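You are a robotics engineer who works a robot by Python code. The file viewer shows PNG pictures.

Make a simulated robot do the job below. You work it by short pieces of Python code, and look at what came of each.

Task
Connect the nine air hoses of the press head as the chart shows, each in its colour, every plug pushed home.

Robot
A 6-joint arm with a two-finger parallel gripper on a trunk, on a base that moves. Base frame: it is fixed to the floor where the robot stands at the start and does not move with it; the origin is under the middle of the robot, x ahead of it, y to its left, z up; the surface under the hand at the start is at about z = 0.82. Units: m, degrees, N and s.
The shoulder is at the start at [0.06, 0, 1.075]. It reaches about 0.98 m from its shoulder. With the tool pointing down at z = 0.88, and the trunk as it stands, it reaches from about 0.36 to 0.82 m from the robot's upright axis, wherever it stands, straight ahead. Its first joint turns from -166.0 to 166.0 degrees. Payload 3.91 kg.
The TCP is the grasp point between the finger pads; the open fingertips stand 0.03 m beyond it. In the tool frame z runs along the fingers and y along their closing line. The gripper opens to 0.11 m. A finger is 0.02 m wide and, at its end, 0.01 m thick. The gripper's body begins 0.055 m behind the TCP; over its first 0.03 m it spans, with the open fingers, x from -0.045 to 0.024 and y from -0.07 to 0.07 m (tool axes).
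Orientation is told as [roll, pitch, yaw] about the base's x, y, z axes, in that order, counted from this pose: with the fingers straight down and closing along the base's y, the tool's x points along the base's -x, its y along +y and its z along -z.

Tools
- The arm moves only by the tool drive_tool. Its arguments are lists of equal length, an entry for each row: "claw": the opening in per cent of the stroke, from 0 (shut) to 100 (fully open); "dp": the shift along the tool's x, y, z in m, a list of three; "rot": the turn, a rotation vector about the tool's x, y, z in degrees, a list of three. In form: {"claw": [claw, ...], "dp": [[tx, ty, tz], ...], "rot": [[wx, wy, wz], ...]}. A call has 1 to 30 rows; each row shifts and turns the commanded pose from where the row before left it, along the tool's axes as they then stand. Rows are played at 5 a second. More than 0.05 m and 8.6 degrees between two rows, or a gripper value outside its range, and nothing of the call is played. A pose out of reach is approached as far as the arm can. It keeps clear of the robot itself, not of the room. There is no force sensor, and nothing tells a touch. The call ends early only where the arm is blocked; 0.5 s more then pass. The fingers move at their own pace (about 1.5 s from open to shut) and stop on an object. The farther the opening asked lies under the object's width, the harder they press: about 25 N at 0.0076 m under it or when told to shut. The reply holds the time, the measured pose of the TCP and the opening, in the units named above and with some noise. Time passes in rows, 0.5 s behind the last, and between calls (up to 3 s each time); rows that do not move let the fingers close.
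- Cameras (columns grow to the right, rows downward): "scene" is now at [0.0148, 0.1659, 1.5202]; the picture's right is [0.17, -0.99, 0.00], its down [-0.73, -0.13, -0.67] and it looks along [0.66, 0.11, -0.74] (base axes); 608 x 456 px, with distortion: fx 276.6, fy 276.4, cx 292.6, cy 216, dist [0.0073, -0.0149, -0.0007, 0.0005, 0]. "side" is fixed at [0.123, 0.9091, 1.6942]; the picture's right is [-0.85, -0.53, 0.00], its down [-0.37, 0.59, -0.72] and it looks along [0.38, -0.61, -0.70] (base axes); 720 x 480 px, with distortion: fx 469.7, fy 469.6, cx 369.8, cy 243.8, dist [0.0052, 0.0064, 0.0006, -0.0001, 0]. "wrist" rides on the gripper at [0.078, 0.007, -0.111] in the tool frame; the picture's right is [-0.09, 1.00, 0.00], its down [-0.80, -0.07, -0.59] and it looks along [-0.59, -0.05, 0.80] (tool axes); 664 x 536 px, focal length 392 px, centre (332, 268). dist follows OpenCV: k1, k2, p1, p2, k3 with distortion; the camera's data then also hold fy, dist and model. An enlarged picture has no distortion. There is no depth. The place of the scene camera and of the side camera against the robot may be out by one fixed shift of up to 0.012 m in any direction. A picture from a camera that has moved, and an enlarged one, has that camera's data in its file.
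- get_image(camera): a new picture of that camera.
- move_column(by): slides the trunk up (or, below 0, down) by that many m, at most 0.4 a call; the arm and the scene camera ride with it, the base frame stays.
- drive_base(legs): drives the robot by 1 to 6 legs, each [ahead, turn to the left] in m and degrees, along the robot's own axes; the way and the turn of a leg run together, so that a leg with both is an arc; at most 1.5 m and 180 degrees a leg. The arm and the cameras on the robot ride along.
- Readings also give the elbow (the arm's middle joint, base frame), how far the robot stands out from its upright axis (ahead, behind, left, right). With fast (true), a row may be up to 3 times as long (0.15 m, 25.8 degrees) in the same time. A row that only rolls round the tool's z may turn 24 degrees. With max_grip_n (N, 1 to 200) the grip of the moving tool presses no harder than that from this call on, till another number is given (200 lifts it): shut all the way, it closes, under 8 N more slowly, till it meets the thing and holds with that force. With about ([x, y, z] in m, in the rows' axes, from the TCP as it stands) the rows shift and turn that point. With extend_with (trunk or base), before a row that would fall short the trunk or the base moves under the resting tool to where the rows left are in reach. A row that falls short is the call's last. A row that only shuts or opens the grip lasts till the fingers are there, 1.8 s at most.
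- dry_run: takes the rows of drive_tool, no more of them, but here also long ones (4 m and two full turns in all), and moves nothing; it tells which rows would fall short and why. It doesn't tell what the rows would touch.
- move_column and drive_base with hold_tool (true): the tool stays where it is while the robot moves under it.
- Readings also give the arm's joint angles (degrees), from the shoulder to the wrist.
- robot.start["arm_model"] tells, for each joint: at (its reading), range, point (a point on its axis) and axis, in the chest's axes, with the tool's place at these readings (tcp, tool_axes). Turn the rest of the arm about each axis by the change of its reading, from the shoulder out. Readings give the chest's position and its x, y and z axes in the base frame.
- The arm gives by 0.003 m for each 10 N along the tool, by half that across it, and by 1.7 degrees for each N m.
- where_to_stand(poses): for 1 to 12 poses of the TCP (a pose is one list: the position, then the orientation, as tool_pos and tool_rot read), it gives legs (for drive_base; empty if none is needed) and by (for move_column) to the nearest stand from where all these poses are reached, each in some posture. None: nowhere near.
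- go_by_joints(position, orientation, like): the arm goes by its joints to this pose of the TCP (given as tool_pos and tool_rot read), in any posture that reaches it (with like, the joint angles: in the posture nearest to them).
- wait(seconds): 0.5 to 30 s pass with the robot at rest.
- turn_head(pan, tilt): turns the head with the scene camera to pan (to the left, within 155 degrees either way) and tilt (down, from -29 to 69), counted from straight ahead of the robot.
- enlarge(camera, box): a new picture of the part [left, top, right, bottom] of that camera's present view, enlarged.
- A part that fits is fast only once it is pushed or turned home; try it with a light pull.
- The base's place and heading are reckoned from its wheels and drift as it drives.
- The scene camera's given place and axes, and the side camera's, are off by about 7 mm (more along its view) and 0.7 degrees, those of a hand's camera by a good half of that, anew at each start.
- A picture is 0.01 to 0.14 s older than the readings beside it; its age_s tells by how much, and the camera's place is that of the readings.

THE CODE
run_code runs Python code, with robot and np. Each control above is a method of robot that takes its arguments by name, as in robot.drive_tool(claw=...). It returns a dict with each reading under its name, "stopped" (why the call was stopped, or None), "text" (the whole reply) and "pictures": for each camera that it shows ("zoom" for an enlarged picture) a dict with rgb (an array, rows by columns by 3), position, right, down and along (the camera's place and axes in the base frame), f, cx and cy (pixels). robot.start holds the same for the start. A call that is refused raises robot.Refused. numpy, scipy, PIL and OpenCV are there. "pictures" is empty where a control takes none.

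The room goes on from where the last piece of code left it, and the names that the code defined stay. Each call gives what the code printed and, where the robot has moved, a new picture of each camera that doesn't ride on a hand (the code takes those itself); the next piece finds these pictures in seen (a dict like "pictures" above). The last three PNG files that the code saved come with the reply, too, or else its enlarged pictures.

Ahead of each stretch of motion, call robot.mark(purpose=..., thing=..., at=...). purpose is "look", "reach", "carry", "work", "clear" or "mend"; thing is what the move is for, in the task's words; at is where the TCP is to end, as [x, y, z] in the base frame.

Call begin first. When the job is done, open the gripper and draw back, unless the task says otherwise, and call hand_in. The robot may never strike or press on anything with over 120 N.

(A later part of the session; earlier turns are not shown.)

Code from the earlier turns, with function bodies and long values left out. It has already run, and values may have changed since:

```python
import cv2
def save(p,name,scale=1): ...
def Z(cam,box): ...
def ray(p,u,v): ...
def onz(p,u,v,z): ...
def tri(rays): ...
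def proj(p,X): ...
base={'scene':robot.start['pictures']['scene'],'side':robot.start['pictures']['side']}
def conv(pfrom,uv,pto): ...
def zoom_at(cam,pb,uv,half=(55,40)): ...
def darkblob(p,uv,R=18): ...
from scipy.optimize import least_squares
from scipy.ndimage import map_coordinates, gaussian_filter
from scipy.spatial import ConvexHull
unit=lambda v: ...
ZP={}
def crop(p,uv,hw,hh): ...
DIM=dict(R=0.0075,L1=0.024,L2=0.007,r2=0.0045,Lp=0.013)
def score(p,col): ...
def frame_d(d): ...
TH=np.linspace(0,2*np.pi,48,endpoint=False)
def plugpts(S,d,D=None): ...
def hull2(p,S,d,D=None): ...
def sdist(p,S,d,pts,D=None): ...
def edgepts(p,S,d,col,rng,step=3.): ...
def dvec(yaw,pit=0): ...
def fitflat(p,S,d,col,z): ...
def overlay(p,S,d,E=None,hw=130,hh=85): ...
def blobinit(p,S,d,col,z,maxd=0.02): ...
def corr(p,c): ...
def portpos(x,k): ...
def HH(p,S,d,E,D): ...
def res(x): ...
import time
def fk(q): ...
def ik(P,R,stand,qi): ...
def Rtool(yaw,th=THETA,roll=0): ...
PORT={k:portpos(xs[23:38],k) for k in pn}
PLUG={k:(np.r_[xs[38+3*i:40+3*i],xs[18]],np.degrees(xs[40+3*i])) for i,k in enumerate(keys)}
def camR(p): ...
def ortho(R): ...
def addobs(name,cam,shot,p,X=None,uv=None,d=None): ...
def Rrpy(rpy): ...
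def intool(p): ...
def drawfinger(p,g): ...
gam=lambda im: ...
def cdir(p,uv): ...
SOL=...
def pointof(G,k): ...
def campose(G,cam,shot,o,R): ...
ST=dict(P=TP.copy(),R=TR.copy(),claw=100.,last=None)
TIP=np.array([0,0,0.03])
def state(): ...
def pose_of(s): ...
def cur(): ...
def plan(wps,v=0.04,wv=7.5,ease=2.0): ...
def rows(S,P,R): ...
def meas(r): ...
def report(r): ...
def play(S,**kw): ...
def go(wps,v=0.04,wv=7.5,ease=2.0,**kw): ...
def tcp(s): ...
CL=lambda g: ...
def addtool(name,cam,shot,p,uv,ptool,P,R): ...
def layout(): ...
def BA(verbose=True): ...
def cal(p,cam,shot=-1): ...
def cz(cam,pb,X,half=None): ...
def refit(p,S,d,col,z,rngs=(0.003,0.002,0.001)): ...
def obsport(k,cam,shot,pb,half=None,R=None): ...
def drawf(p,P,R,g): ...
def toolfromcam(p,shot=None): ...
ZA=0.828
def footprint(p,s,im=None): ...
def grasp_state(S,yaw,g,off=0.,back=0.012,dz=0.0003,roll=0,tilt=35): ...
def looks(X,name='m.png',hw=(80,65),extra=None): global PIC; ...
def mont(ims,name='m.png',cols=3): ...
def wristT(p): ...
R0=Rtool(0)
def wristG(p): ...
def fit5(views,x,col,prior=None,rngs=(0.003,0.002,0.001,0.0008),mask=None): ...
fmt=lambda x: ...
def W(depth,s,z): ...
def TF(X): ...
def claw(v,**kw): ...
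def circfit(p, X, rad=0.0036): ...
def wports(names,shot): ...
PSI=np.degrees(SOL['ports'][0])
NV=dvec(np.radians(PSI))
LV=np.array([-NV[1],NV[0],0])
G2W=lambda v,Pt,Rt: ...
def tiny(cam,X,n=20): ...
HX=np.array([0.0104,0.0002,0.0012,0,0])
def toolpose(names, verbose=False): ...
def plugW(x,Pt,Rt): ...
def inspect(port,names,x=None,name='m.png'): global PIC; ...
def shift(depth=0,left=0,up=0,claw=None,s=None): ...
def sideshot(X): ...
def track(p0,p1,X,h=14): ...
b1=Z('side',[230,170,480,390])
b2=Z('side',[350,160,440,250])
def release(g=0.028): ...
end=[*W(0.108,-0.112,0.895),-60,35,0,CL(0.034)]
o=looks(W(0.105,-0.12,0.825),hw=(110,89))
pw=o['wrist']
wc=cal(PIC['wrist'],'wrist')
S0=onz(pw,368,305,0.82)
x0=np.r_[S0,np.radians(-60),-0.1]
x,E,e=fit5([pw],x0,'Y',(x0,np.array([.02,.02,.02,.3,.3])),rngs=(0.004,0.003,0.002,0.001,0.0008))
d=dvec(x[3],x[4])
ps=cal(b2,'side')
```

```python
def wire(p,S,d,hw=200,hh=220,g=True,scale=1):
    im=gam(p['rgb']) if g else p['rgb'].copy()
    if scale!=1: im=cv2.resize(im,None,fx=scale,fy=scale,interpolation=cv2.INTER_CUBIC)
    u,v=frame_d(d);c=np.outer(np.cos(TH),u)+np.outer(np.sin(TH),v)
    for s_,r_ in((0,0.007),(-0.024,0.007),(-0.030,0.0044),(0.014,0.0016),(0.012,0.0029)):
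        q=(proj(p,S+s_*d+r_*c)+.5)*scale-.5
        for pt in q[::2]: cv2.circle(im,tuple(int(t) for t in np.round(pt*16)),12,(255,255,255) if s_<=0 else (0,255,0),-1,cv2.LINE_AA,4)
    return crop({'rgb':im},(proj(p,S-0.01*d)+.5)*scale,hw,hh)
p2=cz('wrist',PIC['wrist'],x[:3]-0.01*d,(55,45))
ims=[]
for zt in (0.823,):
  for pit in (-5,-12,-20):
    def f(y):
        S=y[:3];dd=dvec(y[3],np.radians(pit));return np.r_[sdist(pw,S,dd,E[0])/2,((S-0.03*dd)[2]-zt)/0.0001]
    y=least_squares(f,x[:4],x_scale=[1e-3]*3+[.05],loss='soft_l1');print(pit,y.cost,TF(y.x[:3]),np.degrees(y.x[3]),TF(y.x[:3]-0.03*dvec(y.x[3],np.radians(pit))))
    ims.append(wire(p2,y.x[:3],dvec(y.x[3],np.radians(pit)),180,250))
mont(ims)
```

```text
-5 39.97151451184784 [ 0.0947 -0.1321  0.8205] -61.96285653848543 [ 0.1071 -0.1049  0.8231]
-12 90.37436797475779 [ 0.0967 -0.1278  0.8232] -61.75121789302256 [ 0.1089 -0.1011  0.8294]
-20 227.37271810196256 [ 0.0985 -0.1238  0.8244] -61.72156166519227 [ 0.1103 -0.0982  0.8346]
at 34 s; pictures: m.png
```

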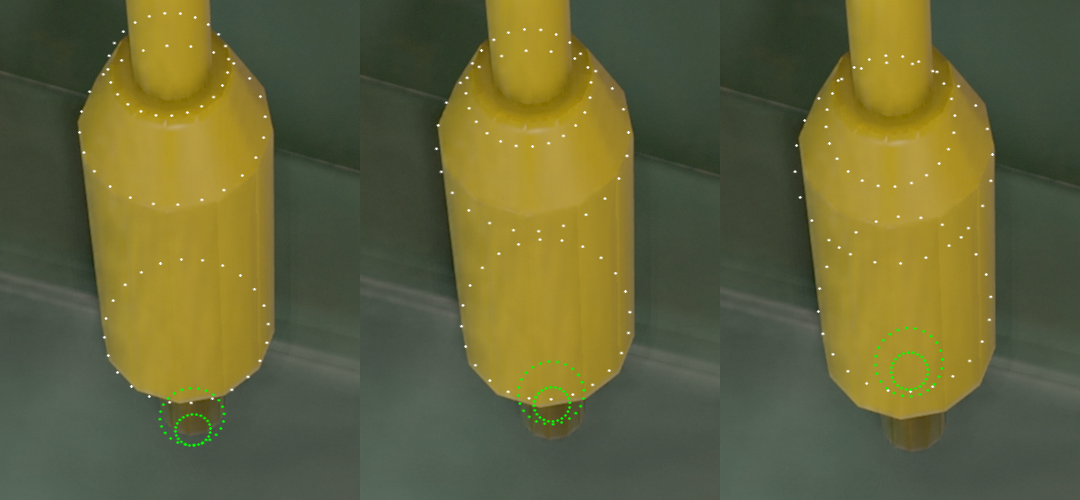

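```python
ST['P']=ST['P']+np.array([-0.0014,0.0013,0.0003])
S=W(0.0952,-0.131,0.8207);d=dvec(np.radians(-62),np.radians(-6.5))
c=S-0.012*d;gs=np.array([c[0],c[1],c[2]-0.0015,-62,28.5,0,CL(0.026)])
robot.mark(purpose='reach',thing='yellow hose, second plug',at=tcp(gs))
up=gs.copy();up[2]+=0.025
r=go([up,gs],v=0.025)
def handpic(): return wristG(Z('wrist',[272,160,392,257]))
def wireG(p,x,hw=230,hh=250): return wire(p,x[:3],dvec(x[3],x[4]),hw,hh)
pw0=handpic();mont([wireG(pw0,np.array([0.012,0,0.0015,0,0])),cz('side',robot.get_image(camera='side')['pictures']['side'],c)['rgb']])
```

```text
t 35.4 tip [ 0.6559 -0.0801  0.8188] err mm [ 1.3 -1.  -1.8] deg [-0.18 -0.09 -0.4 ] grip 0.0265 q [28, 30, 0, 79, -22, 48, 47]
at 35 s; pictures: scene, side, m.png
```

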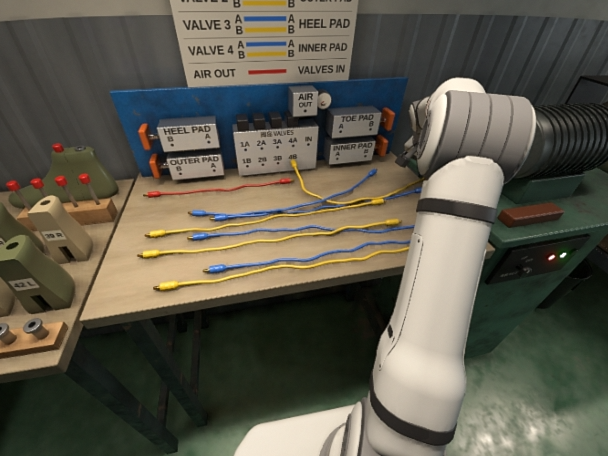

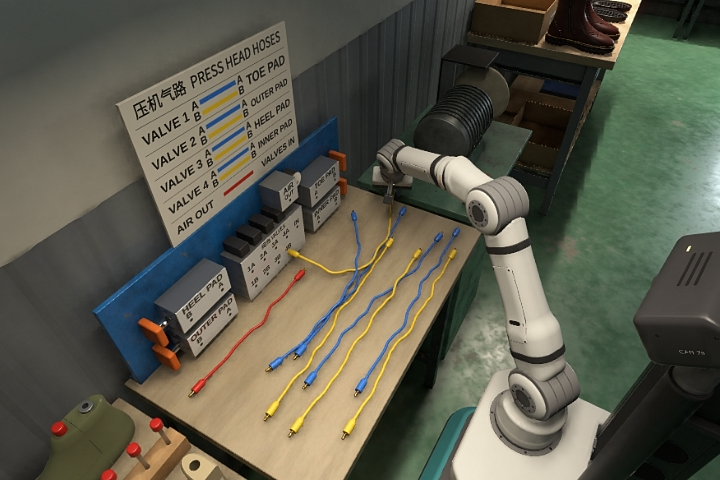

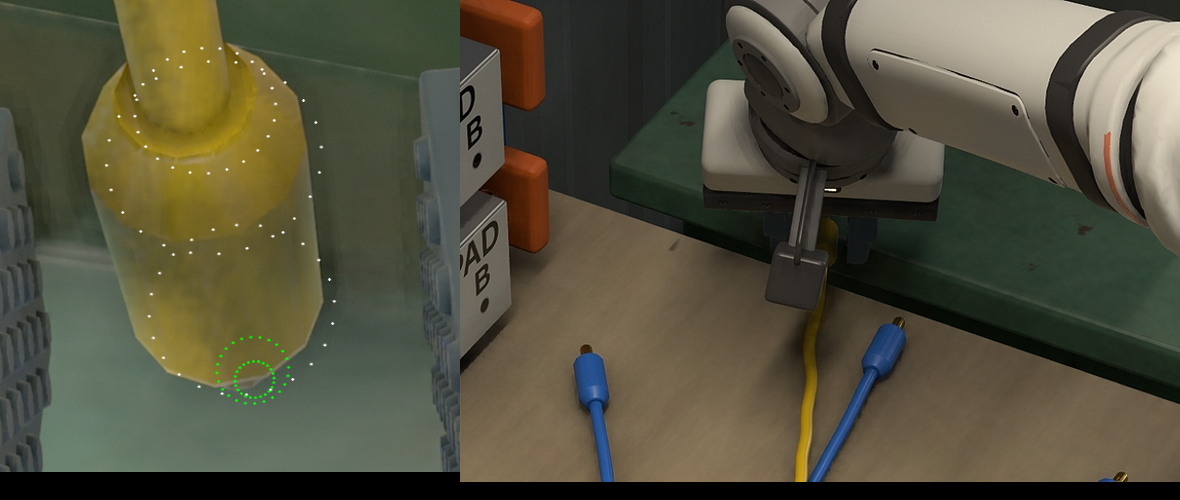

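```python
def ringpts(p,S,d,rng=0.0008):
    # edge points on the upper halves of the taper's two rings
    if 'lum' not in p: p['lum']=gaussian_filter(np.log(p['rgb'][...,:].astype(float).mean(2)+10),1.2)
    u,v=frame_d(d);tc=unit(p['position']-S);tc=unit(tc-(tc@d)*d);sdv=np.cross(d,tc);out=[]
    for s_,r_ in((-0.024,0.00685),(-0.030,0.0044)):
        th=np.radians(np.linspace(-55,55,23));c=np.outer(np.cos(th),tc)+np.outer(np.sin(th),sdv)
        offs=np.arange(-rng,rng+1e-9,0.00004);prof=[]
        for o_ in offs:
            q=proj(p,S+s_*d+r_*c+o_*tc);prof.append(map_coordinates(p['lum'],q.T[::-1],order=1,mode='nearest'))
        g=abs(np.gradient(np.array(prof),axis=0)).mean(1);out.append((offs[g.argmax()],g.max()))
    return out
pn_=cal(pw0,'wrist') if False else cal(Z('wrist',[272,160,392,257]),'wrist')
x0=np.r_[S,np.radians(-62),np.radians(-6.5)]
x,E,e=fit5([p2,pn_],x0,'Y',(x0,np.array([.005,.005,.005,.1,.03])),rngs=(0.002,0.001,0.0008));print(fmt(x),TF(x[:3]),e)
Pt,Rt=toolfromcam(pn_['raw'])
def W2G(x,Pt,Rt):
    S_=R0@(Rt.T@(x[:3]-Pt)-TIP);d_=R0@Rt.T@dvec(x[3],x[4]);return np.r_[S_,np.arctan2(d_[1],d_[0]),np.arcsin(d_[2])]
print('in hand',fmt(W2G(x,Pt,Rt)),'tool-cmd',(Pt+Rt@TIP-state())*1000)
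mont([wire(p2,x[:3],dvec(x[3],x[4]),180,250),wire(pn_,x[:3],dvec(x[3],x[4]),200,250)])
```

```text
[661.7 -92.2 819.1 -62.1  -3.2] [ 0.0939 -0.1338  0.8191] 0.2584295881566543
in hand [13.7 -1.2  2.   0.2  3.2] tool-cmd [ 1.6816 -0.4531 -1.8753]
at 35 s; pictures: m.png
```

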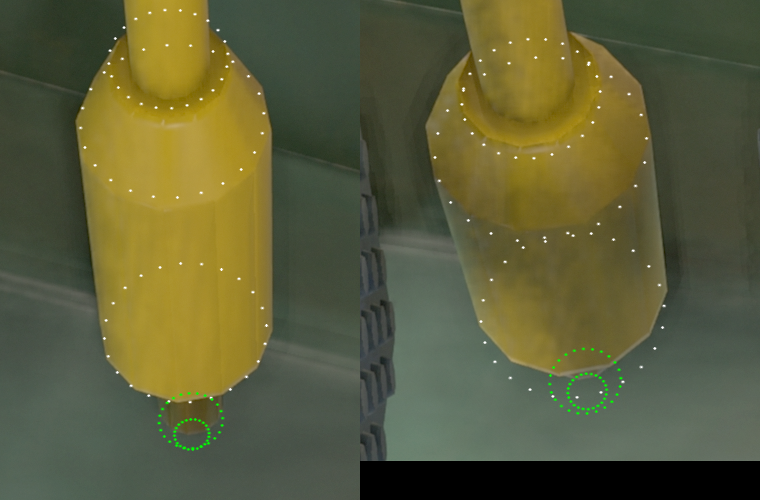

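```python
from scipy.optimize import minimize
PD=dict(N=10,R=0.007,L1=0.024,L2=0.006,r2=0.0044)
def polyedges(p,x,D=None):
    D=D or PD;S=x[:3];d=dvec(x[3],x[4]);u,v=frame_d(d);N=D['N'];th=x[5]+2*np.pi*np.arange(N)/N
    c=np.outer(np.cos(th),u)+np.outer(np.sin(th),v);cm=c+np.roll(c,-1,0);cm/=np.linalg.norm(cm,axis=1)[:,None]
    V0=S+D['R']*c;V1=V0-D['L1']*d;V2=S-(D['L1']+D['L2'])*d+D['r2']*c
    vb=np.einsum('ij,ij->i',cm,p['position']-V1)>0
    nt=cm*D['L2']-d*(D['R']-D['r2']);vt=np.einsum('ij,ij->i',nt,p['position']-V1)>0
    rear=(p['position']-V2[0])@d<0;front=(p['position']-S)@d>0
    return V0,V1,V2,vb,vt,rear,front
def segsel(p,x,D=None):
    V0,V1,V2,vb,vt,rear,front=polyedges(p,x,D);N=len(V0);sel=[]
    for j in range(N):
        k=(j+1)%N
        if vb[j] or front: sel.append((0,j,0,k,1.0))
        if vb[j] and vt[j]: sel.append((1,j,1,k,0.7))
        elif vb[j] or vt[j]: sel.append((1,j,1,k,1.0 if (vb[j-1] or vb[k] or not rear) else 0))
        if vb[j]: sel.append((2,j,2,k,0.6))
        if vb[j]!=vb[k]: sel.append((0,k,1,k,1.0))
    return [s for s in sel if s[4]>0]
def grads(p,sig):
    if ('g',sig) not in p:
        L=np.log(p['rgb'].astype(np.float32)+15);L=cv2.GaussianBlur(L,(0,0),sig)
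        p['g',sig]=np.dstack([cv2.Sobel(L,cv2.CV_32F,1,0,ksize=3)/8,cv2.Sobel(L,cv2.CV_32F,0,1,ksize=3)/8])*sig*2.5
    return p['g',sig]
def edgescore(p,x,sel,sig,D=None,mask=None):
    V=np.array(polyedges(p,x,D)[:3]);Q=proj(p,V.reshape(-1,3)).reshape(3,-1,2);X=[];Nn=[];Wt=[]
    for a_,j,b_,k,w_ in sel:
        n=5 if a_==b_ else 14;t=(np.arange(n)+.5)/n;e=Q[b_,k]-Q[a_,j]
        X.append(Q[a_,j]+np.outer(t,e));Nn.append(np.tile([-e[1],e[0]]/(np.hypot(*e)+1e-9),(n,1)));Wt.append(np.full(n,w_))
    X=np.vstack(X);Nn=np.vstack(Nn);Wt=np.concatenate(Wt);G=grads(p,sig)
    H_,W_=G.shape[:2];xi=np.clip(X[:,0],0,W_-1.001);yi=np.clip(X[:,1],0,H_-1.001);i0=xi.astype(int);j0=yi.astype(int);fx=(xi-i0)[:,None];fy=(yi-j0)[:,None]
    g=G[j0,i0]*(1-fx)*(1-fy)+G[j0,i0+1]*fx*(1-fy)+G[j0+1,i0]*(1-fx)*fy+G[j0+1,i0+1]*fx*fy
    gn=np.linalg.norm(g[:,:3]*Nn[:,:1]+g[:,3:]*Nn[:,1:],axis=1)
    if mask is not None: Wt=Wt*mask(X)
    return (Wt*np.log1p(gn/0.08)).sum()/80
def pfit(views,x,sig0,D=None,masks=None,nph=4,prior=None):
    x=np.r_[x[:5],0.];pr=x.copy() if prior is None else np.r_[prior[:5],0];sig0=np.r_[sig0,1e3];best=None
    masks=masks or [None]*len(views)
    vr=unit(x[:3]-views[0]['position']);e1,e2=frame_d(vr)
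    Bm=np.zeros((6,6));Bm[:3,0]=e1*0.0004;Bm[:3,1]=e2*0.0004;Bm[:3,2]=vr*0.002;Bm[3,3]=0.02;Bm[4,4]=0.02;Bm[5,5]=0.12
    dd=dvec(x[3],x[4]);Bm[:3,3]=0.012*0.02*np.array([-dd[1],dd[0],0]);Bm[:3,4]=[0,0,0.012*0.02]
    def run(y,sigs):
        for sm in sigs:
            sg=[max(1.0,round(sm*p['f']/((y[:3]-p['position'])@p['along']),1)) for p in views]
            sels=[segsel(p,y,D) for p in views];y0=y.copy()
            def f(t):
                z=y0+Bm@t;return -sum(edgescore(p,z,s,g,D,m) for p,s,g,m in zip(views,sels,sg,masks))+0.01*(((z-pr)/sig0)**2).sum()
            r=minimize(f,np.zeros(6),method='Nelder-Mead',options=dict(initial_simplex=np.vstack([np.zeros(6),np.eye(6)*sm/0.0003]),maxfev=250,xatol=0.02,fatol=1e-4));y=y0+Bm@r.x
        return y,r.fun
    for ph in np.arange(nph)/nph*2*np.pi/(D or PD)['N']:
        y=x.copy();y[5]=ph;y,fv=run(y,(0.0005,0.00025,0.0001))
        if best is None or fv<best[1]: best=(y,fv)
    return best
def pwire(p,x,hw=200,hh=240,D=None):
    im=gam(p['rgb']);V=np.array(polyedges(p,x,D)[:3]);Q=proj(p,V.reshape(-1,3)).reshape(3,-1,2)
    for a_,j,b_,k,w_ in segsel(p,x,D):
        for t in np.linspace(0,1,4 if a_==b_ else 10): cv2.circle(im,tuple(int(v) for v in np.round((Q[a_,j]*(1-t)+Q[b_,k]*t)*16)),14,(255,0,255),-1,cv2.LINE_AA,4)
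    cv2.circle(im,tuple(int(v) for v in np.round(proj(p,x[:3]+0.014*dvec(x[3],x[4]))*16)),24,(0,255,0),-1,cv2.LINE_AA,4)
    return crop({'rgb':im},proj(p,x[:3]-0.012*dvec(x[3],x[4])),hw,hh)
ims=[];t0=time.time()
for N in (10,12):
    D=dict(PD,N=N)
    y,fv=pfit([p2],x0,[.005,.005,.005,.1,.1],D);print(N,'far',fmt(y),TF(y[:3]),fv,fmt(W2G(y,Pt,Rt)));ims.append(pwire(p2,y,D=D))
    y,fv=pfit([pw0],np.array([0.012,-0.001,0.0008,0,0]),[.005,.005,.005,.1,.1],D);print(N,'near',fmt(y),fv);ims.append(pwire(pw0,y,D=D))
print(time.time()-t0);mont(ims,cols=4)
```

```text
10 far [657.  -83.1 827.3 -62.   -9. ] [ 0.0981 -0.1245  0.8273] -2.264484555328431 [ 2.6 -1.1  9.   0.3 -2.7]
10 near [ 5.2 -0.8  3.7  0.  -1. ] -2.0523242519504135
12 far [657.2 -83.6 826.9 -62.1  -9. ] [ 0.0979 -0.1249  0.8269] -2.638126063316335 [ 3.1 -1.2  8.6  0.2 -2.6]
12 near [ 4.6 -0.6  3.9  0.2 -1.3] -2.4075849424335822
12.006545305252075
at 35 s; pictures: m.png
```

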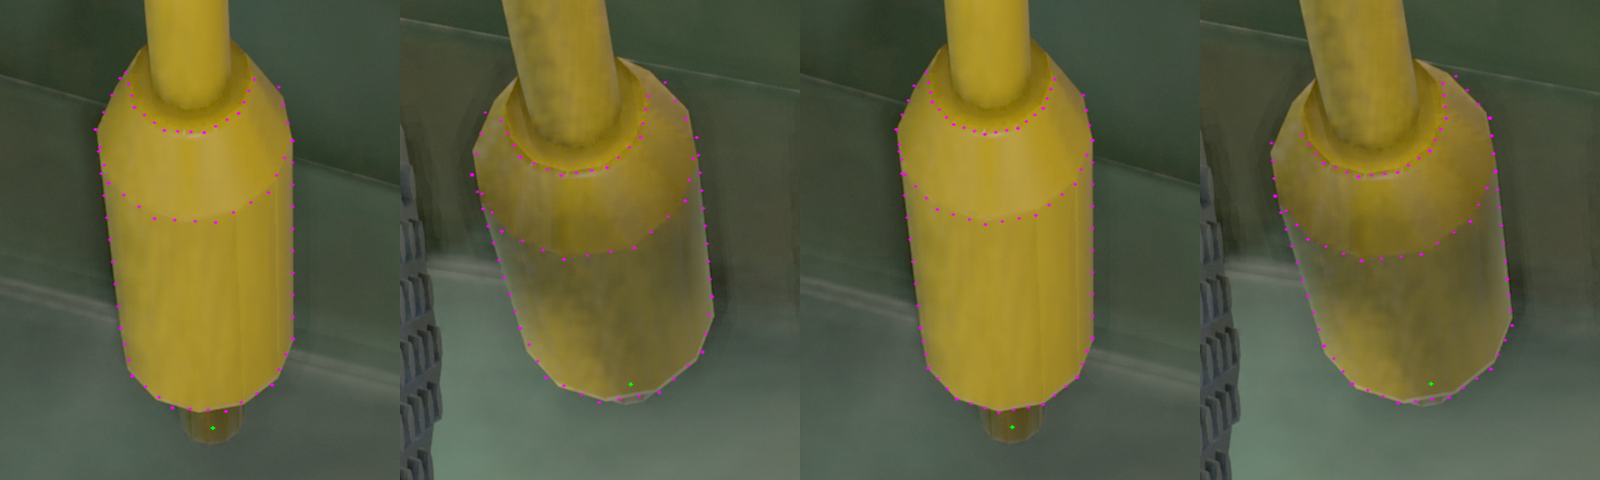

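```python
import os,glob
print(sorted(glob.glob('*'))[-30:])
PD['N']=12
res_=[]
for k in ('B4L','B3R','Y4R','Y3R','B3L','B4R'):
    p=cal(ZP[k,'wrist'],'wrist',0);d=dvec(np.radians(PLUG[k][1]));S_=np.r_[SOL[k],SOL['z'][0]]+0.012*d;best=None
    for ph in (0,0.26):
        y=np.r_[S_,np.radians(PLUG[k][1]),0,ph];t=np.zeros(8)
        def mk(t): return y+np.r_[t[0]*3e-4,t[1]*3e-4,0,t[2]*.01,0,t[3]*.1],dict(N=12,R=0.007+t[4]*2e-4,L1=0.024+t[5]*4e-4,L2=0.006+t[6]*4e-4,r2=0.0044+t[7]*2e-4)
        for sg in (2.5,1.2):
            sel=segsel(p,*mk(t))
            r=minimize(lambda t:-edgescore(p,mk(t)[0],sel,sg,mk(t)[1]),t,method='Nelder-Mead',options=dict(initial_simplex=t+np.vstack([np.zeros(8),np.eye(8)]),maxfev=700));t=r.x
        if best is None or r.fun<best[0]: best=(r.fun,mk(t))
    print(k,round(best[0],2),{a_:round(b_*1000,2) for a_,b_ in best[1][1].items()})
    res_.append(pwire(p,best[1][0],130,90,best[1][1]))
for R_r in (0.007,0.00725,0.0075):
    D=dict(PD,R=R_r);y,fv=pfit([p2,pn_],x0,[.005,.005,.005,.1,.1],D,nph=2);print(R_r,fmt(y),TF(y[:3]),round(fv,2),fmt(W2G(y,Pt,Rt)))
    res_+= [pwire(p2,y,D=D),pwire(pn_,y,D=D)]
mont(res_,cols=6)
```

```text
['a.png', 'b.png', 'f.png', 'm.png', 'now.json', 'pics', 'printed.txt', 'w.png', 'z1.png', 'z2.png', 'z3.png', 'za.png', 'zb.png']
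B4L -2.63 {'N': 12000, 'R': np.float64(7.42), 'L1': np.float64(24.11), 'L2': np.float64(5.83), 'r2': np.float64(4.56)}
B3R -2.44 {'N': 12000, 'R': np.float64(7.36), 'L1': np.float64(23.71), 'L2': np.float64(6.24), 'r2': np.float64(4.49)}
Y4R -2.32 {'N': 12000, 'R': np.float64(7.2), 'L1': np.float64(24.14), 'L2': np.float64(5.66), 'r2': np.float64(4.31)}
Y3R -2.46 {'N': 12000, 'R': np.float64(7.46), 'L1': np.float64(22.94), 'L2': np.float64(7.33), 'r2': np.float64(4.93)}
B3L -2.59 {'N': 12000, 'R': np.float64(7.54), 'L1': np.float64(23.55), 'L2': np.float64(6.45), 'r2': np.float64(4.57)}
B4R -2.39 {'N': 12000, 'R': np.float64(7.36), 'L1': np.float64(23.77), 'L2': np.float64(6.21), 'r2': np.float64(4.49)}
0.007 [660.4 -89.  821.7 -62.2  -6.9] [ 0.095  -0.1306  0.8217] -3.0 [10.  -0.8  4.1  0.1 -0.5]
0.00725 [664.3 -97.2 814.1 -61.8  -4.3] [ 0.0917 -0.139   0.8141] -3.32 [19.8 -1.2 -2.4  0.5  2. ]
0.0075 [663.9 -96.7 813.9 -62.   -5.1] [ 0.092  -0.1385  0.8139] -3.67 [19.3 -1.3 -2.6  0.4  1.3]
at 35 s; pictures: none, as the robot has not moved
```

```python
PD.update(N=12,R=0.0075,L1=0.024,L2=0.006,r2=0.0045);DIM.update(R=0.00735,r2=0.0045)
ST['P']=ST['P']+np.array([0.0007,-0.0006,-0.0005])
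claw(0)
def pre(port,depth=0.036,dz=0.): 
    t=TF(PORT[port]);return [*W(depth,t[1],t[2]+dz),PSI,35,0,0]
end=pre('IB',0.037);robot.mark(purpose='carry',thing='yellow hose plug to inner pad B',at=tcp(end))
t=TF(state())
r=go([[*W(t[0],t[1]+0.005,0.86),-60,33,0,0],[*W(0.115,-0.04,0.895),-30,35,0,0],[*W(0.095,0.03,0.88),0,35,0,0],pre('IB',0.06,0.003),end],v=0.028)
def gapmask(p,g=0.0072):
    ql=proj(p,np.array([[0.008,-g,0.006],[-0.008,-g,-0.005]]));qr=proj(p,np.array([[0.008,g,0.006],[-0.008,g,-0.005]]))
    def m(X):
        l=np.interp(X[:,1],ql[::-1,1],ql[::-1,0]);r_=np.interp(X[:,1],qr[::-1,1],qr[::-1,0])
        return ((X[:,0]>l+12)&(X[:,0]<r_-12))*1.
    return m
def inhand(x0,sig=(.003,.0004,.003,.02,.1)):
    pw=handpic();y,fv=pfit([pw],x0,list(sig),masks=[gapmask(pw)],nph=3);print('in hand',fmt(y),round(fv,2));return y,pw
def inspect(port,names,x0,name='m.png',fit=True):
    global PIC,HX
    PIC={c:robot.get_image(camera=c)['pictures'][c] for c in('wrist','side','scene')}
    if fit: x,pw=inhand(x0)
    else: x,pw=x0,handpic()
    HX=x
    Pt,Rt=toolpose(names);S,d=plugW(x,Pt,Rt);e=TF(S+DIM['Lp']*d)-TF(PORT[port])
    print('pin tip depth,left,up mm',np.round(e*1000,1),'shoulder',np.round((TF(S)-TF(PORT[port]))*1000,1),'yaw,pitch',np.round([np.degrees(np.arctan2(d@LV,d@NV)),np.degrees(np.arcsin(d[2]))],1),'hand-cmd',np.round((TF(Pt+Rt@TIP)-TF(state()))*1000,1))
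    ims=[pwire(pw,x,230,250)]
    for c in('side','scene'):
        p=tiny(c,S);ims.append(overlay(p,S,d,None,280,220))
    ims.append(PIC['wrist']['rgb'][:400])
    mont(ims,name,cols=4);return Pt,Rt,e,pw
Pt,Rt,e,pw=inspect('IB',['IB','IA','TA','TB'],np.array([0.0135,0,-0.0005,0,-0.02]))
```

```text
t 36.2 tip [ 0.6561 -0.0801  0.8183] err mm [ 0.8 -0.4 -1.8] deg [-0.18 -0.09 -0.4 ] grip 0.0139 q [28, 31, 0, 79, -22, 48, 47]  
t 39.5 tip [0.7052 0.0835 0.8554] err mm [-2.3 -1.4  0.9] deg [-0.08 -0.01 -0.18] grip 0.0137 q [24, 22, 0, 89, 24, 39, -41]  
in hand [16.1  0.1 -1.   0.8  1.1] -1.11
ports ['IB', 'IA'] shift [-1.05  0.31  0.8 ] cost 2.3
pin tip depth,left,up mm [9.8 1.3 1.3] shoulder [23.8  1.1  1. ] yaw,pitch [0.6 1.2] hand-cmd [2.9 1.  2. ]
at 40 s; pictures: scene, side
```

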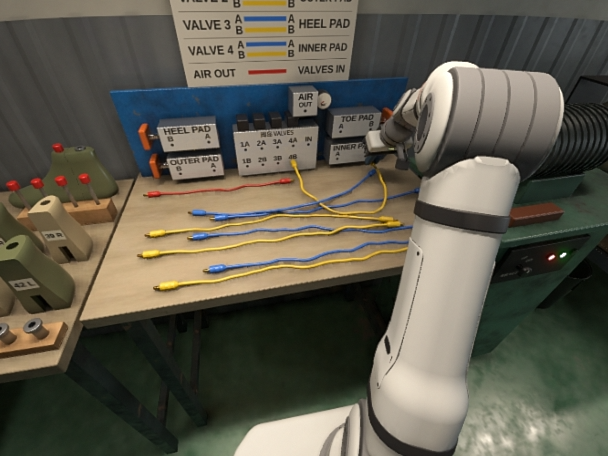

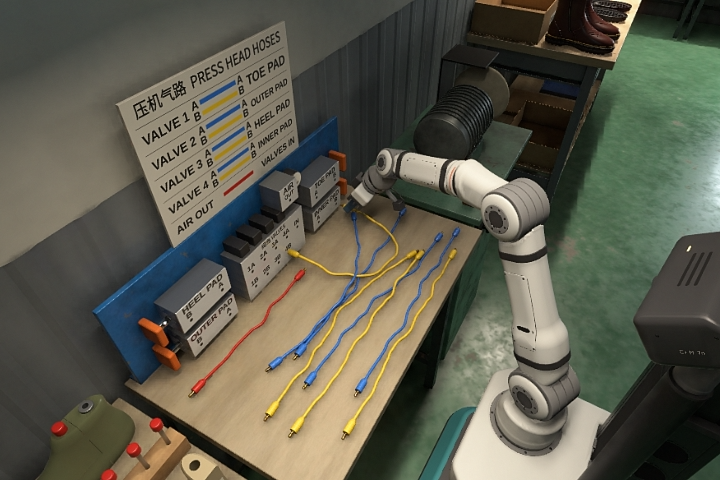

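View /workdir/runs/start0/m.png

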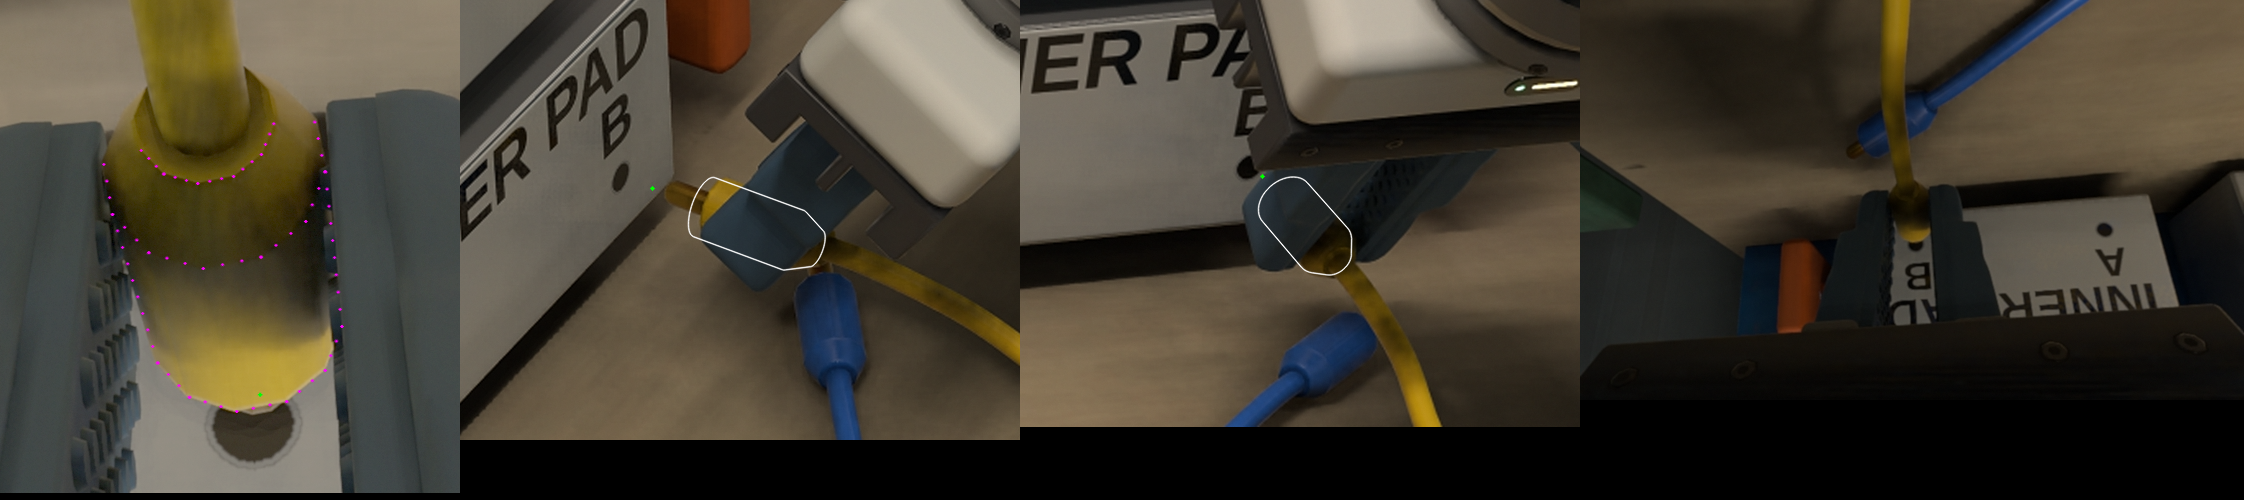

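```python
def pinscore(p,S,d,off=np.zeros(2),sig=1.2):
    u,v=frame_d(d);c=np.outer(np.cos(TH),u)+np.outer(np.sin(TH),v)
    q=proj(p,np.vstack([S+0.002*d+0.0028*c,S+0.0122*d+0.0028*c,S+0.014*d+0.0015*c]));h=ConvexHull(q);V=q[h.vertices];V=np.vstack([V,V[:1]])
    L=np.r_[0,np.cumsum(np.linalg.norm(np.diff(V,axis=0),axis=1))];t=np.linspace(0,L[-1],90,endpoint=False);X=np.c_[np.interp(t,L,V[:,0]),np.interp(t,L,V[:,1])]
    N=h.equations[(X@h.equations[:,:2].T+h.equations[:,2]).argmax(1),:2]
    a0,a1=proj(p,S),proj(p,S+0.014*d);k=((X-a0)@(a1-a0))/((a1-a0)@(a1-a0))>0.55;X=X[k]+off;N=N[k]
    if 'brass' not in p:
        im=p['rgb'].astype(float);p['brass']=gaussian_filter(np.clip((im[...,0]-im[...,2])/(im[...,0]+im[...,2]+30),0,0.5)*2-0.5*np.log(im[...,2]+25),1.0)
    f=lambda Y:map_coordinates(p['brass'],Y.T[::-1],order=1,mode='nearest')
    return np.clip(f(X-1.5*N)-f(X+1.5*N),-0.3,0.6).mean(),X
def rangefix(x,Pt,Rt,p,pw):
    vr=unit(x[:3]-pw['position']);best=None;S,d=plugW(x,Pt,Rt);ax=unit(proj(p,S+0.01*d)-proj(p,S));nn=np.array([-ax[1],ax[0]]);ppm=p['f']/((S-p['position'])@p['along'])/1000
    for t in np.arange(-0.008,0.0081,0.0003):
        y=x.copy();y[:3]+=t*vr;S,d=plugW(y,Pt,Rt)
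        for o_ in np.arange(-1.5,1.51,0.25):
            s,X=pinscore(p,S,d,nn*o_*ppm)
            if best is None or s>best[0]: best=(s,t,o_,y,X)
    print('side view: score %.2f range %+.1f mm, across %+.2f mm'%(best[0],best[1]*1000,best[2]),fmt(best[3]));return best
def inspect(port,names,x0,name='m.png',fit=True):
    global PIC,HX
    PIC={c:robot.get_image(camera=c)['pictures'][c] for c in('wrist','side','scene')}
    if fit: x,pw=inhand(x0,(.0015,.0004,.002,.02,.1))
    else: x,pw=x0,handpic()
    Pt,Rt=toolpose(names);S,d=plugW(x,Pt,Rt);ps=tiny('side',S);im0=pwire(pw,x,230,250);X=None
    if fit:
        b_=rangefix(x,Pt,Rt,ps,pw)
        if b_[0]>0.2: x=b_[3];X=b_[4]
        else: print('side view not used')
    HX=x;S,d=plugW(x,Pt,Rt);e=TF(S+DIM['Lp']*d)-TF(PORT[port])
    print('pin tip depth,left,up mm',np.round(e*1000,1),'shoulder',np.round((TF(S)-TF(PORT[port]))*1000,1),'yaw,pitch',np.round([np.degrees(np.arctan2(d@LV,d@NV)),np.degrees(np.arcsin(d[2]))],1),'hand-cmd',np.round((TF(Pt+Rt@TIP)-TF(state()))*1000,1))
    mont([im0,overlay(dict(ps,rgb=gam(ps['rgb'])),S,d,X,260,220),gam(PIC['wrist']['rgb'][:400])],name);return Pt,Rt,e,pw
Pt,Rt,e,pw=inspect('IB',['IB','IA'],np.array([0.0135,0,-0.0005,0,-0.02]))
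```

```text
in hand [14.2  0.1 -0.2  0.4  0.6] -1.17
ports ['IB', 'IA'] shift [-1.05  0.31  0.8 ] cost 2.3
side view: score 0.59 range -2.9 mm, across -0.50 mm [11.5  0.2  1.   0.4  0.6]
pin tip depth,left,up mm [14.4  1.3  3.2] shoulder [28.4  1.2  3. ] yaw,pitch [0.3 0.8] hand-cmd [2.9 1.  2. ]
at 40 s; pictures: m.png
```

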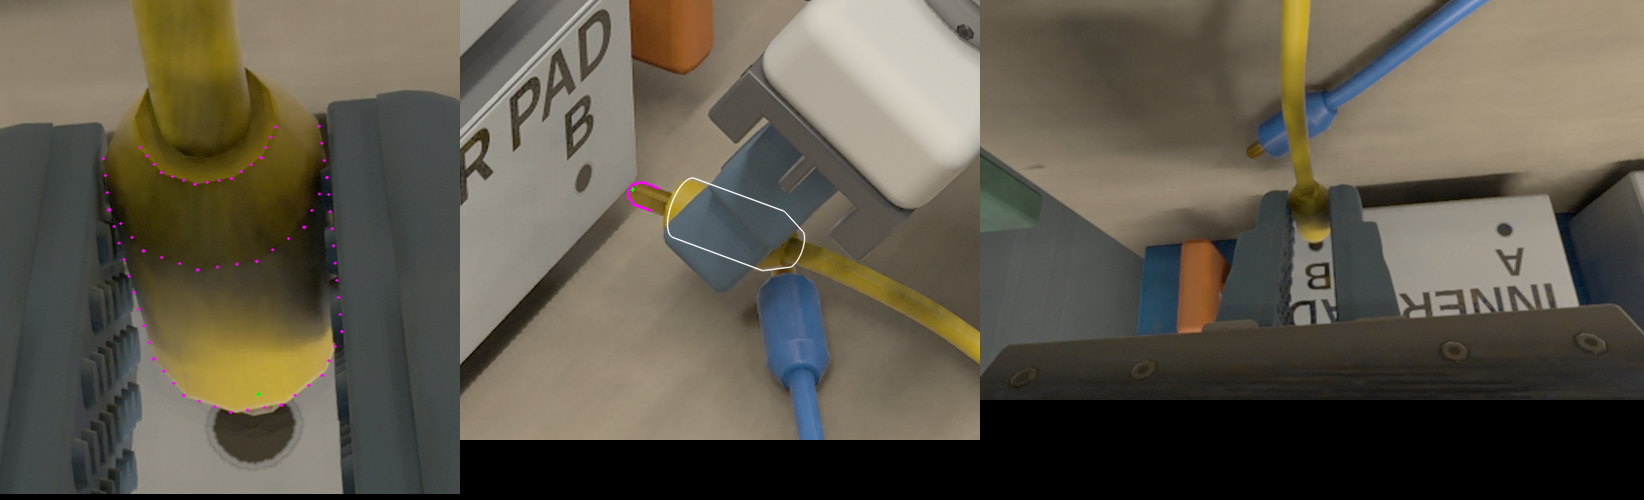

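```python
def closein(e,port,thing,gap=0.003,dpit=0,dyaw=0):
    s=shift(gap-e[0],-e[1],-e[2]);m=shift((gap-e[0])*0.45,-e[1],-e[2])
    robot.mark(purpose='work',thing=thing,at=tcp(shift(-0.014-gap,s=s)))
    return go([m,s],v=0.006,ease=0.8)
e[2]-=0.0003
closein(e,'IB','push yellow plug into inner pad B')
Pt,Rt,e,pw=inspect('IB',['IB','IA'],HX)
```

```text
t 40.6 tip [0.7184 0.0846 0.8516] err mm [-0.6  0.3 -0. ] deg [-0.08 -0.01 -0.18] grip 0.0137 q [24, 24, 0, 87, 23, 39, -40]  
in hand [13.   0.1  0.3  0.4  0.4] -1.17
ports ['IB', 'IA'] shift [-1.9   0.05  0.76] cost 3.5
side view: score 0.58 range -2.3 mm, across -0.75 mm [10.9  0.3  1.3  0.4  0.4]
pin tip depth,left,up mm [ 2.7 -0.2 -0.3] shoulder [16.7 -0.3 -0.4] yaw,pitch [0.2 0.3] hand-cmd [2.  0.8 1.3]
at 41 s; pictures: scene, side, m.png
```

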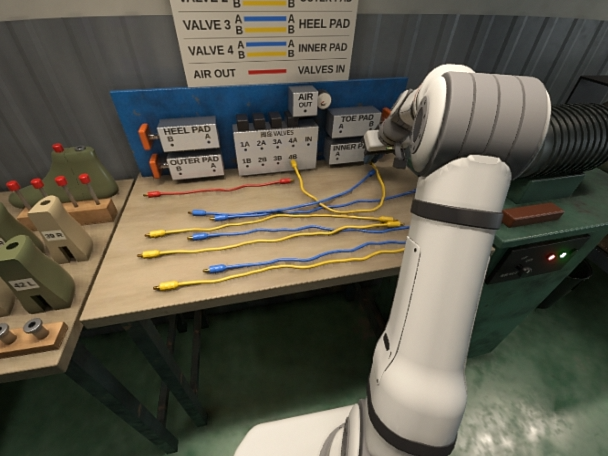

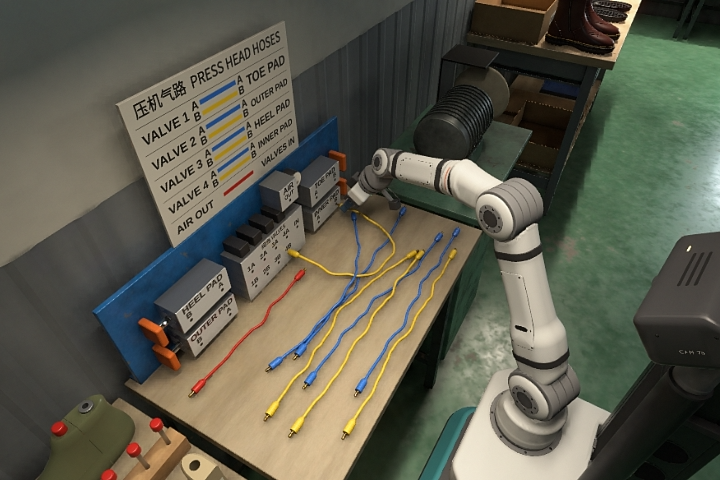

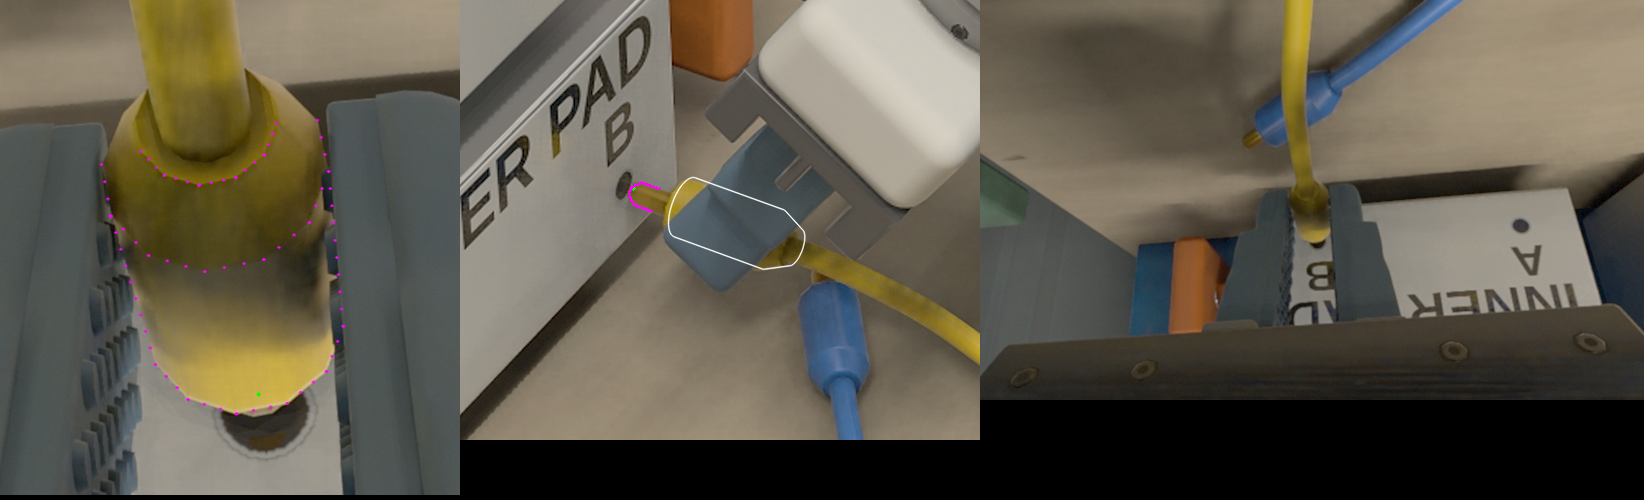

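```python
def push(e,over=0.004,dl=0,du=0):
    a_=shift(-min(e[0],0.003)*0.8,-e[1]+dl,-e[2]+du);b_=shift(-e[0]-0.004,-e[1]+dl,-e[2]+du);c_=shift(-e[0]-0.014-over,-e[1]+dl,-e[2]+du)
    m=(b_+c_)/2
    return play([a_,(a_+b_)/2,b_,(b_+m)/2,m,(m+c_)/2,c_,c_])
push(e,du=0.0004)
Pt,Rt,e,pw=inspect('IB',['IA'],HX,fit=False)
```

```text
t 42.3 tip [0.7315 0.0851 0.8541] err mm [-7.7 -0.8  2. ] deg [-0.06  0.9  -0.12] grip 0.0137 q [23, 26, 0, 83, 21, 41, -37]  
ports ['IA'] shift [-0.08  0.24  0.12] cost 0.1
pin tip depth,left,up mm [-13.3   0.7   0.4] shoulder [0.7 0.6 0.5] yaw,pitch [ 0.2 -0.4] hand-cmd [6.8 1.5 1.6]
at 42 s; pictures: scene, side, m.png
```

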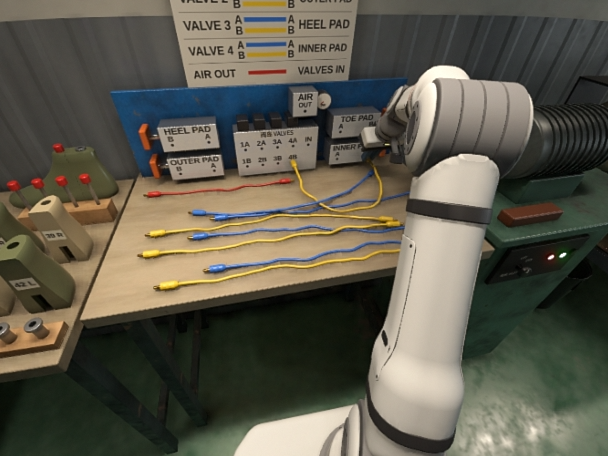

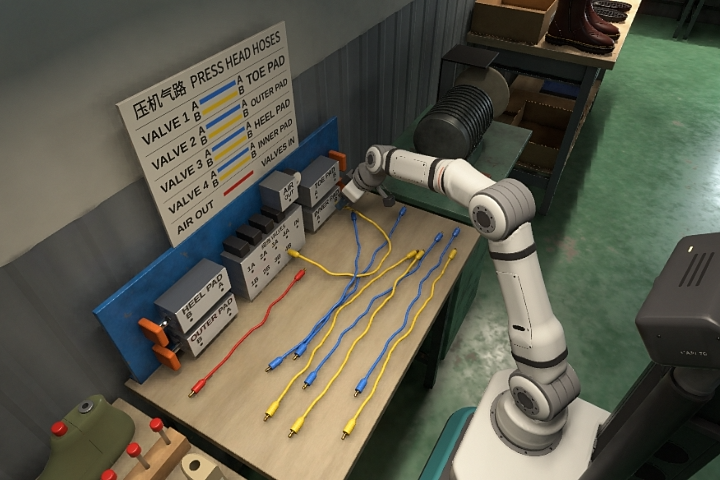

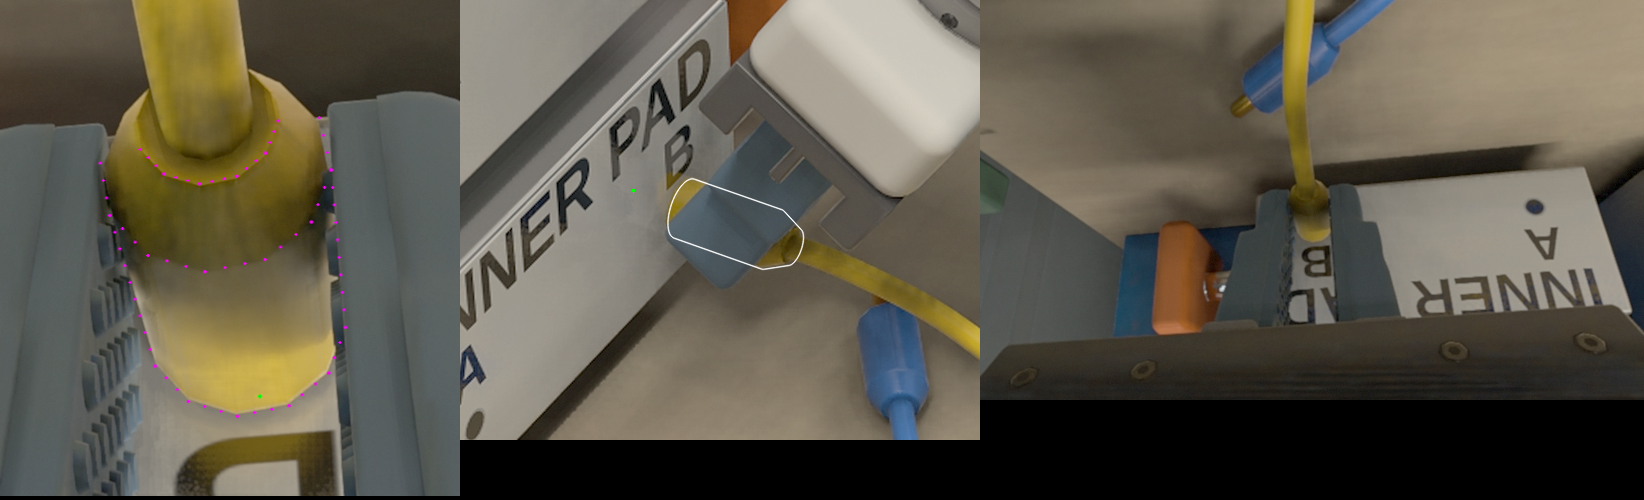

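```python
def pull(back=0.0073):
    p0=meas(ST['last'])[0]+meas(ST['last'])[1]@TIP;s=shift(back);r=play([(cur()+s)/2,s]);P,R=meas(r);print('pull: hand came back %.1f mm'%(-(P+R@TIP-p0)@NV*1000))
pull()
def topmap(cam='side',z=0.826,srange=(0.76,-0.16),drange=(-0.02,0.44),ppm=1600,grid=True):
    pb=robot.get_image(camera=cam)['pictures'][cam];H,Wd=pb['rgb'].shape[:2]
    ss=np.arange(srange[0],srange[1],-1/ppm);dd=np.arange(drange[0],drange[1],1/ppm)
    X=W(dd[:,None,None],ss[None,:,None],z).reshape(-1,3);q=proj(cal(pb,cam),X)
    out=np.zeros((len(dd),len(ss),3),np.uint8);l,t=np.clip(q.min(0),0,None);r_,b_=np.minimum(q.max(0),[Wd,H])
    hw=(Wd//8,H//8)
    for u in np.arange(l+hw[0]-6,r_+hw[0],2*hw[0]-14):
        for v in np.arange(t+hw[1]-6,b_+hw[1],2*hw[1]-14):
            if not((abs(q-[u,v])<hw).all(1)).any(): continue
            p=cal(zoom_at(cam,pb,(u,v),hw),cam);uv=proj(p,X).reshape(len(dd),len(ss),2).astype(np.float32);h_,w_=p['rgb'].shape[:2]
            m=(uv[...,0]>1)&(uv[...,0]<w_-2)&(uv[...,1]>1)&(uv[...,1]<h_-2)
            out[m]=cv2.remap(p['rgb'],uv[...,0],uv[...,1],cv2.INTER_LINEAR)[m]
    out=(255*(out/255.)**0.8).astype(np.uint8)
    if grid:
        for s_ in np.arange(-0.1,0.75,0.1):
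            u=int((srange[0]-s_)*ppm)
            if 0<=u<len(ss): out[::6,u]=255;cv2.putText(out,'%.1f'%s_,(u+3,14),0,0.5,(255,255,255),1)
        for d_ in np.arange(0,0.45,0.1):
            v=int((d_-drange[0])*ppm)
            if 0<=v<len(dd): out[v,::6]=255;cv2.putText(out,'%.1f'%d_,(2,v-3),0,0.5,(255,255,255),1)
    return out
save(topmap(),'top.png')
```

```text
t 42.9 tip [0.7314 0.0852 0.8538] err mm [-0.8 -0.2  1.6] deg [-0.11  0.39 -0.18] grip 0.0137 q [23, 26, 0, 84, 22, 40, -38]  
pull: hand came back 0.1 mm
at 43 s; pictures: scene, side, top.png
```

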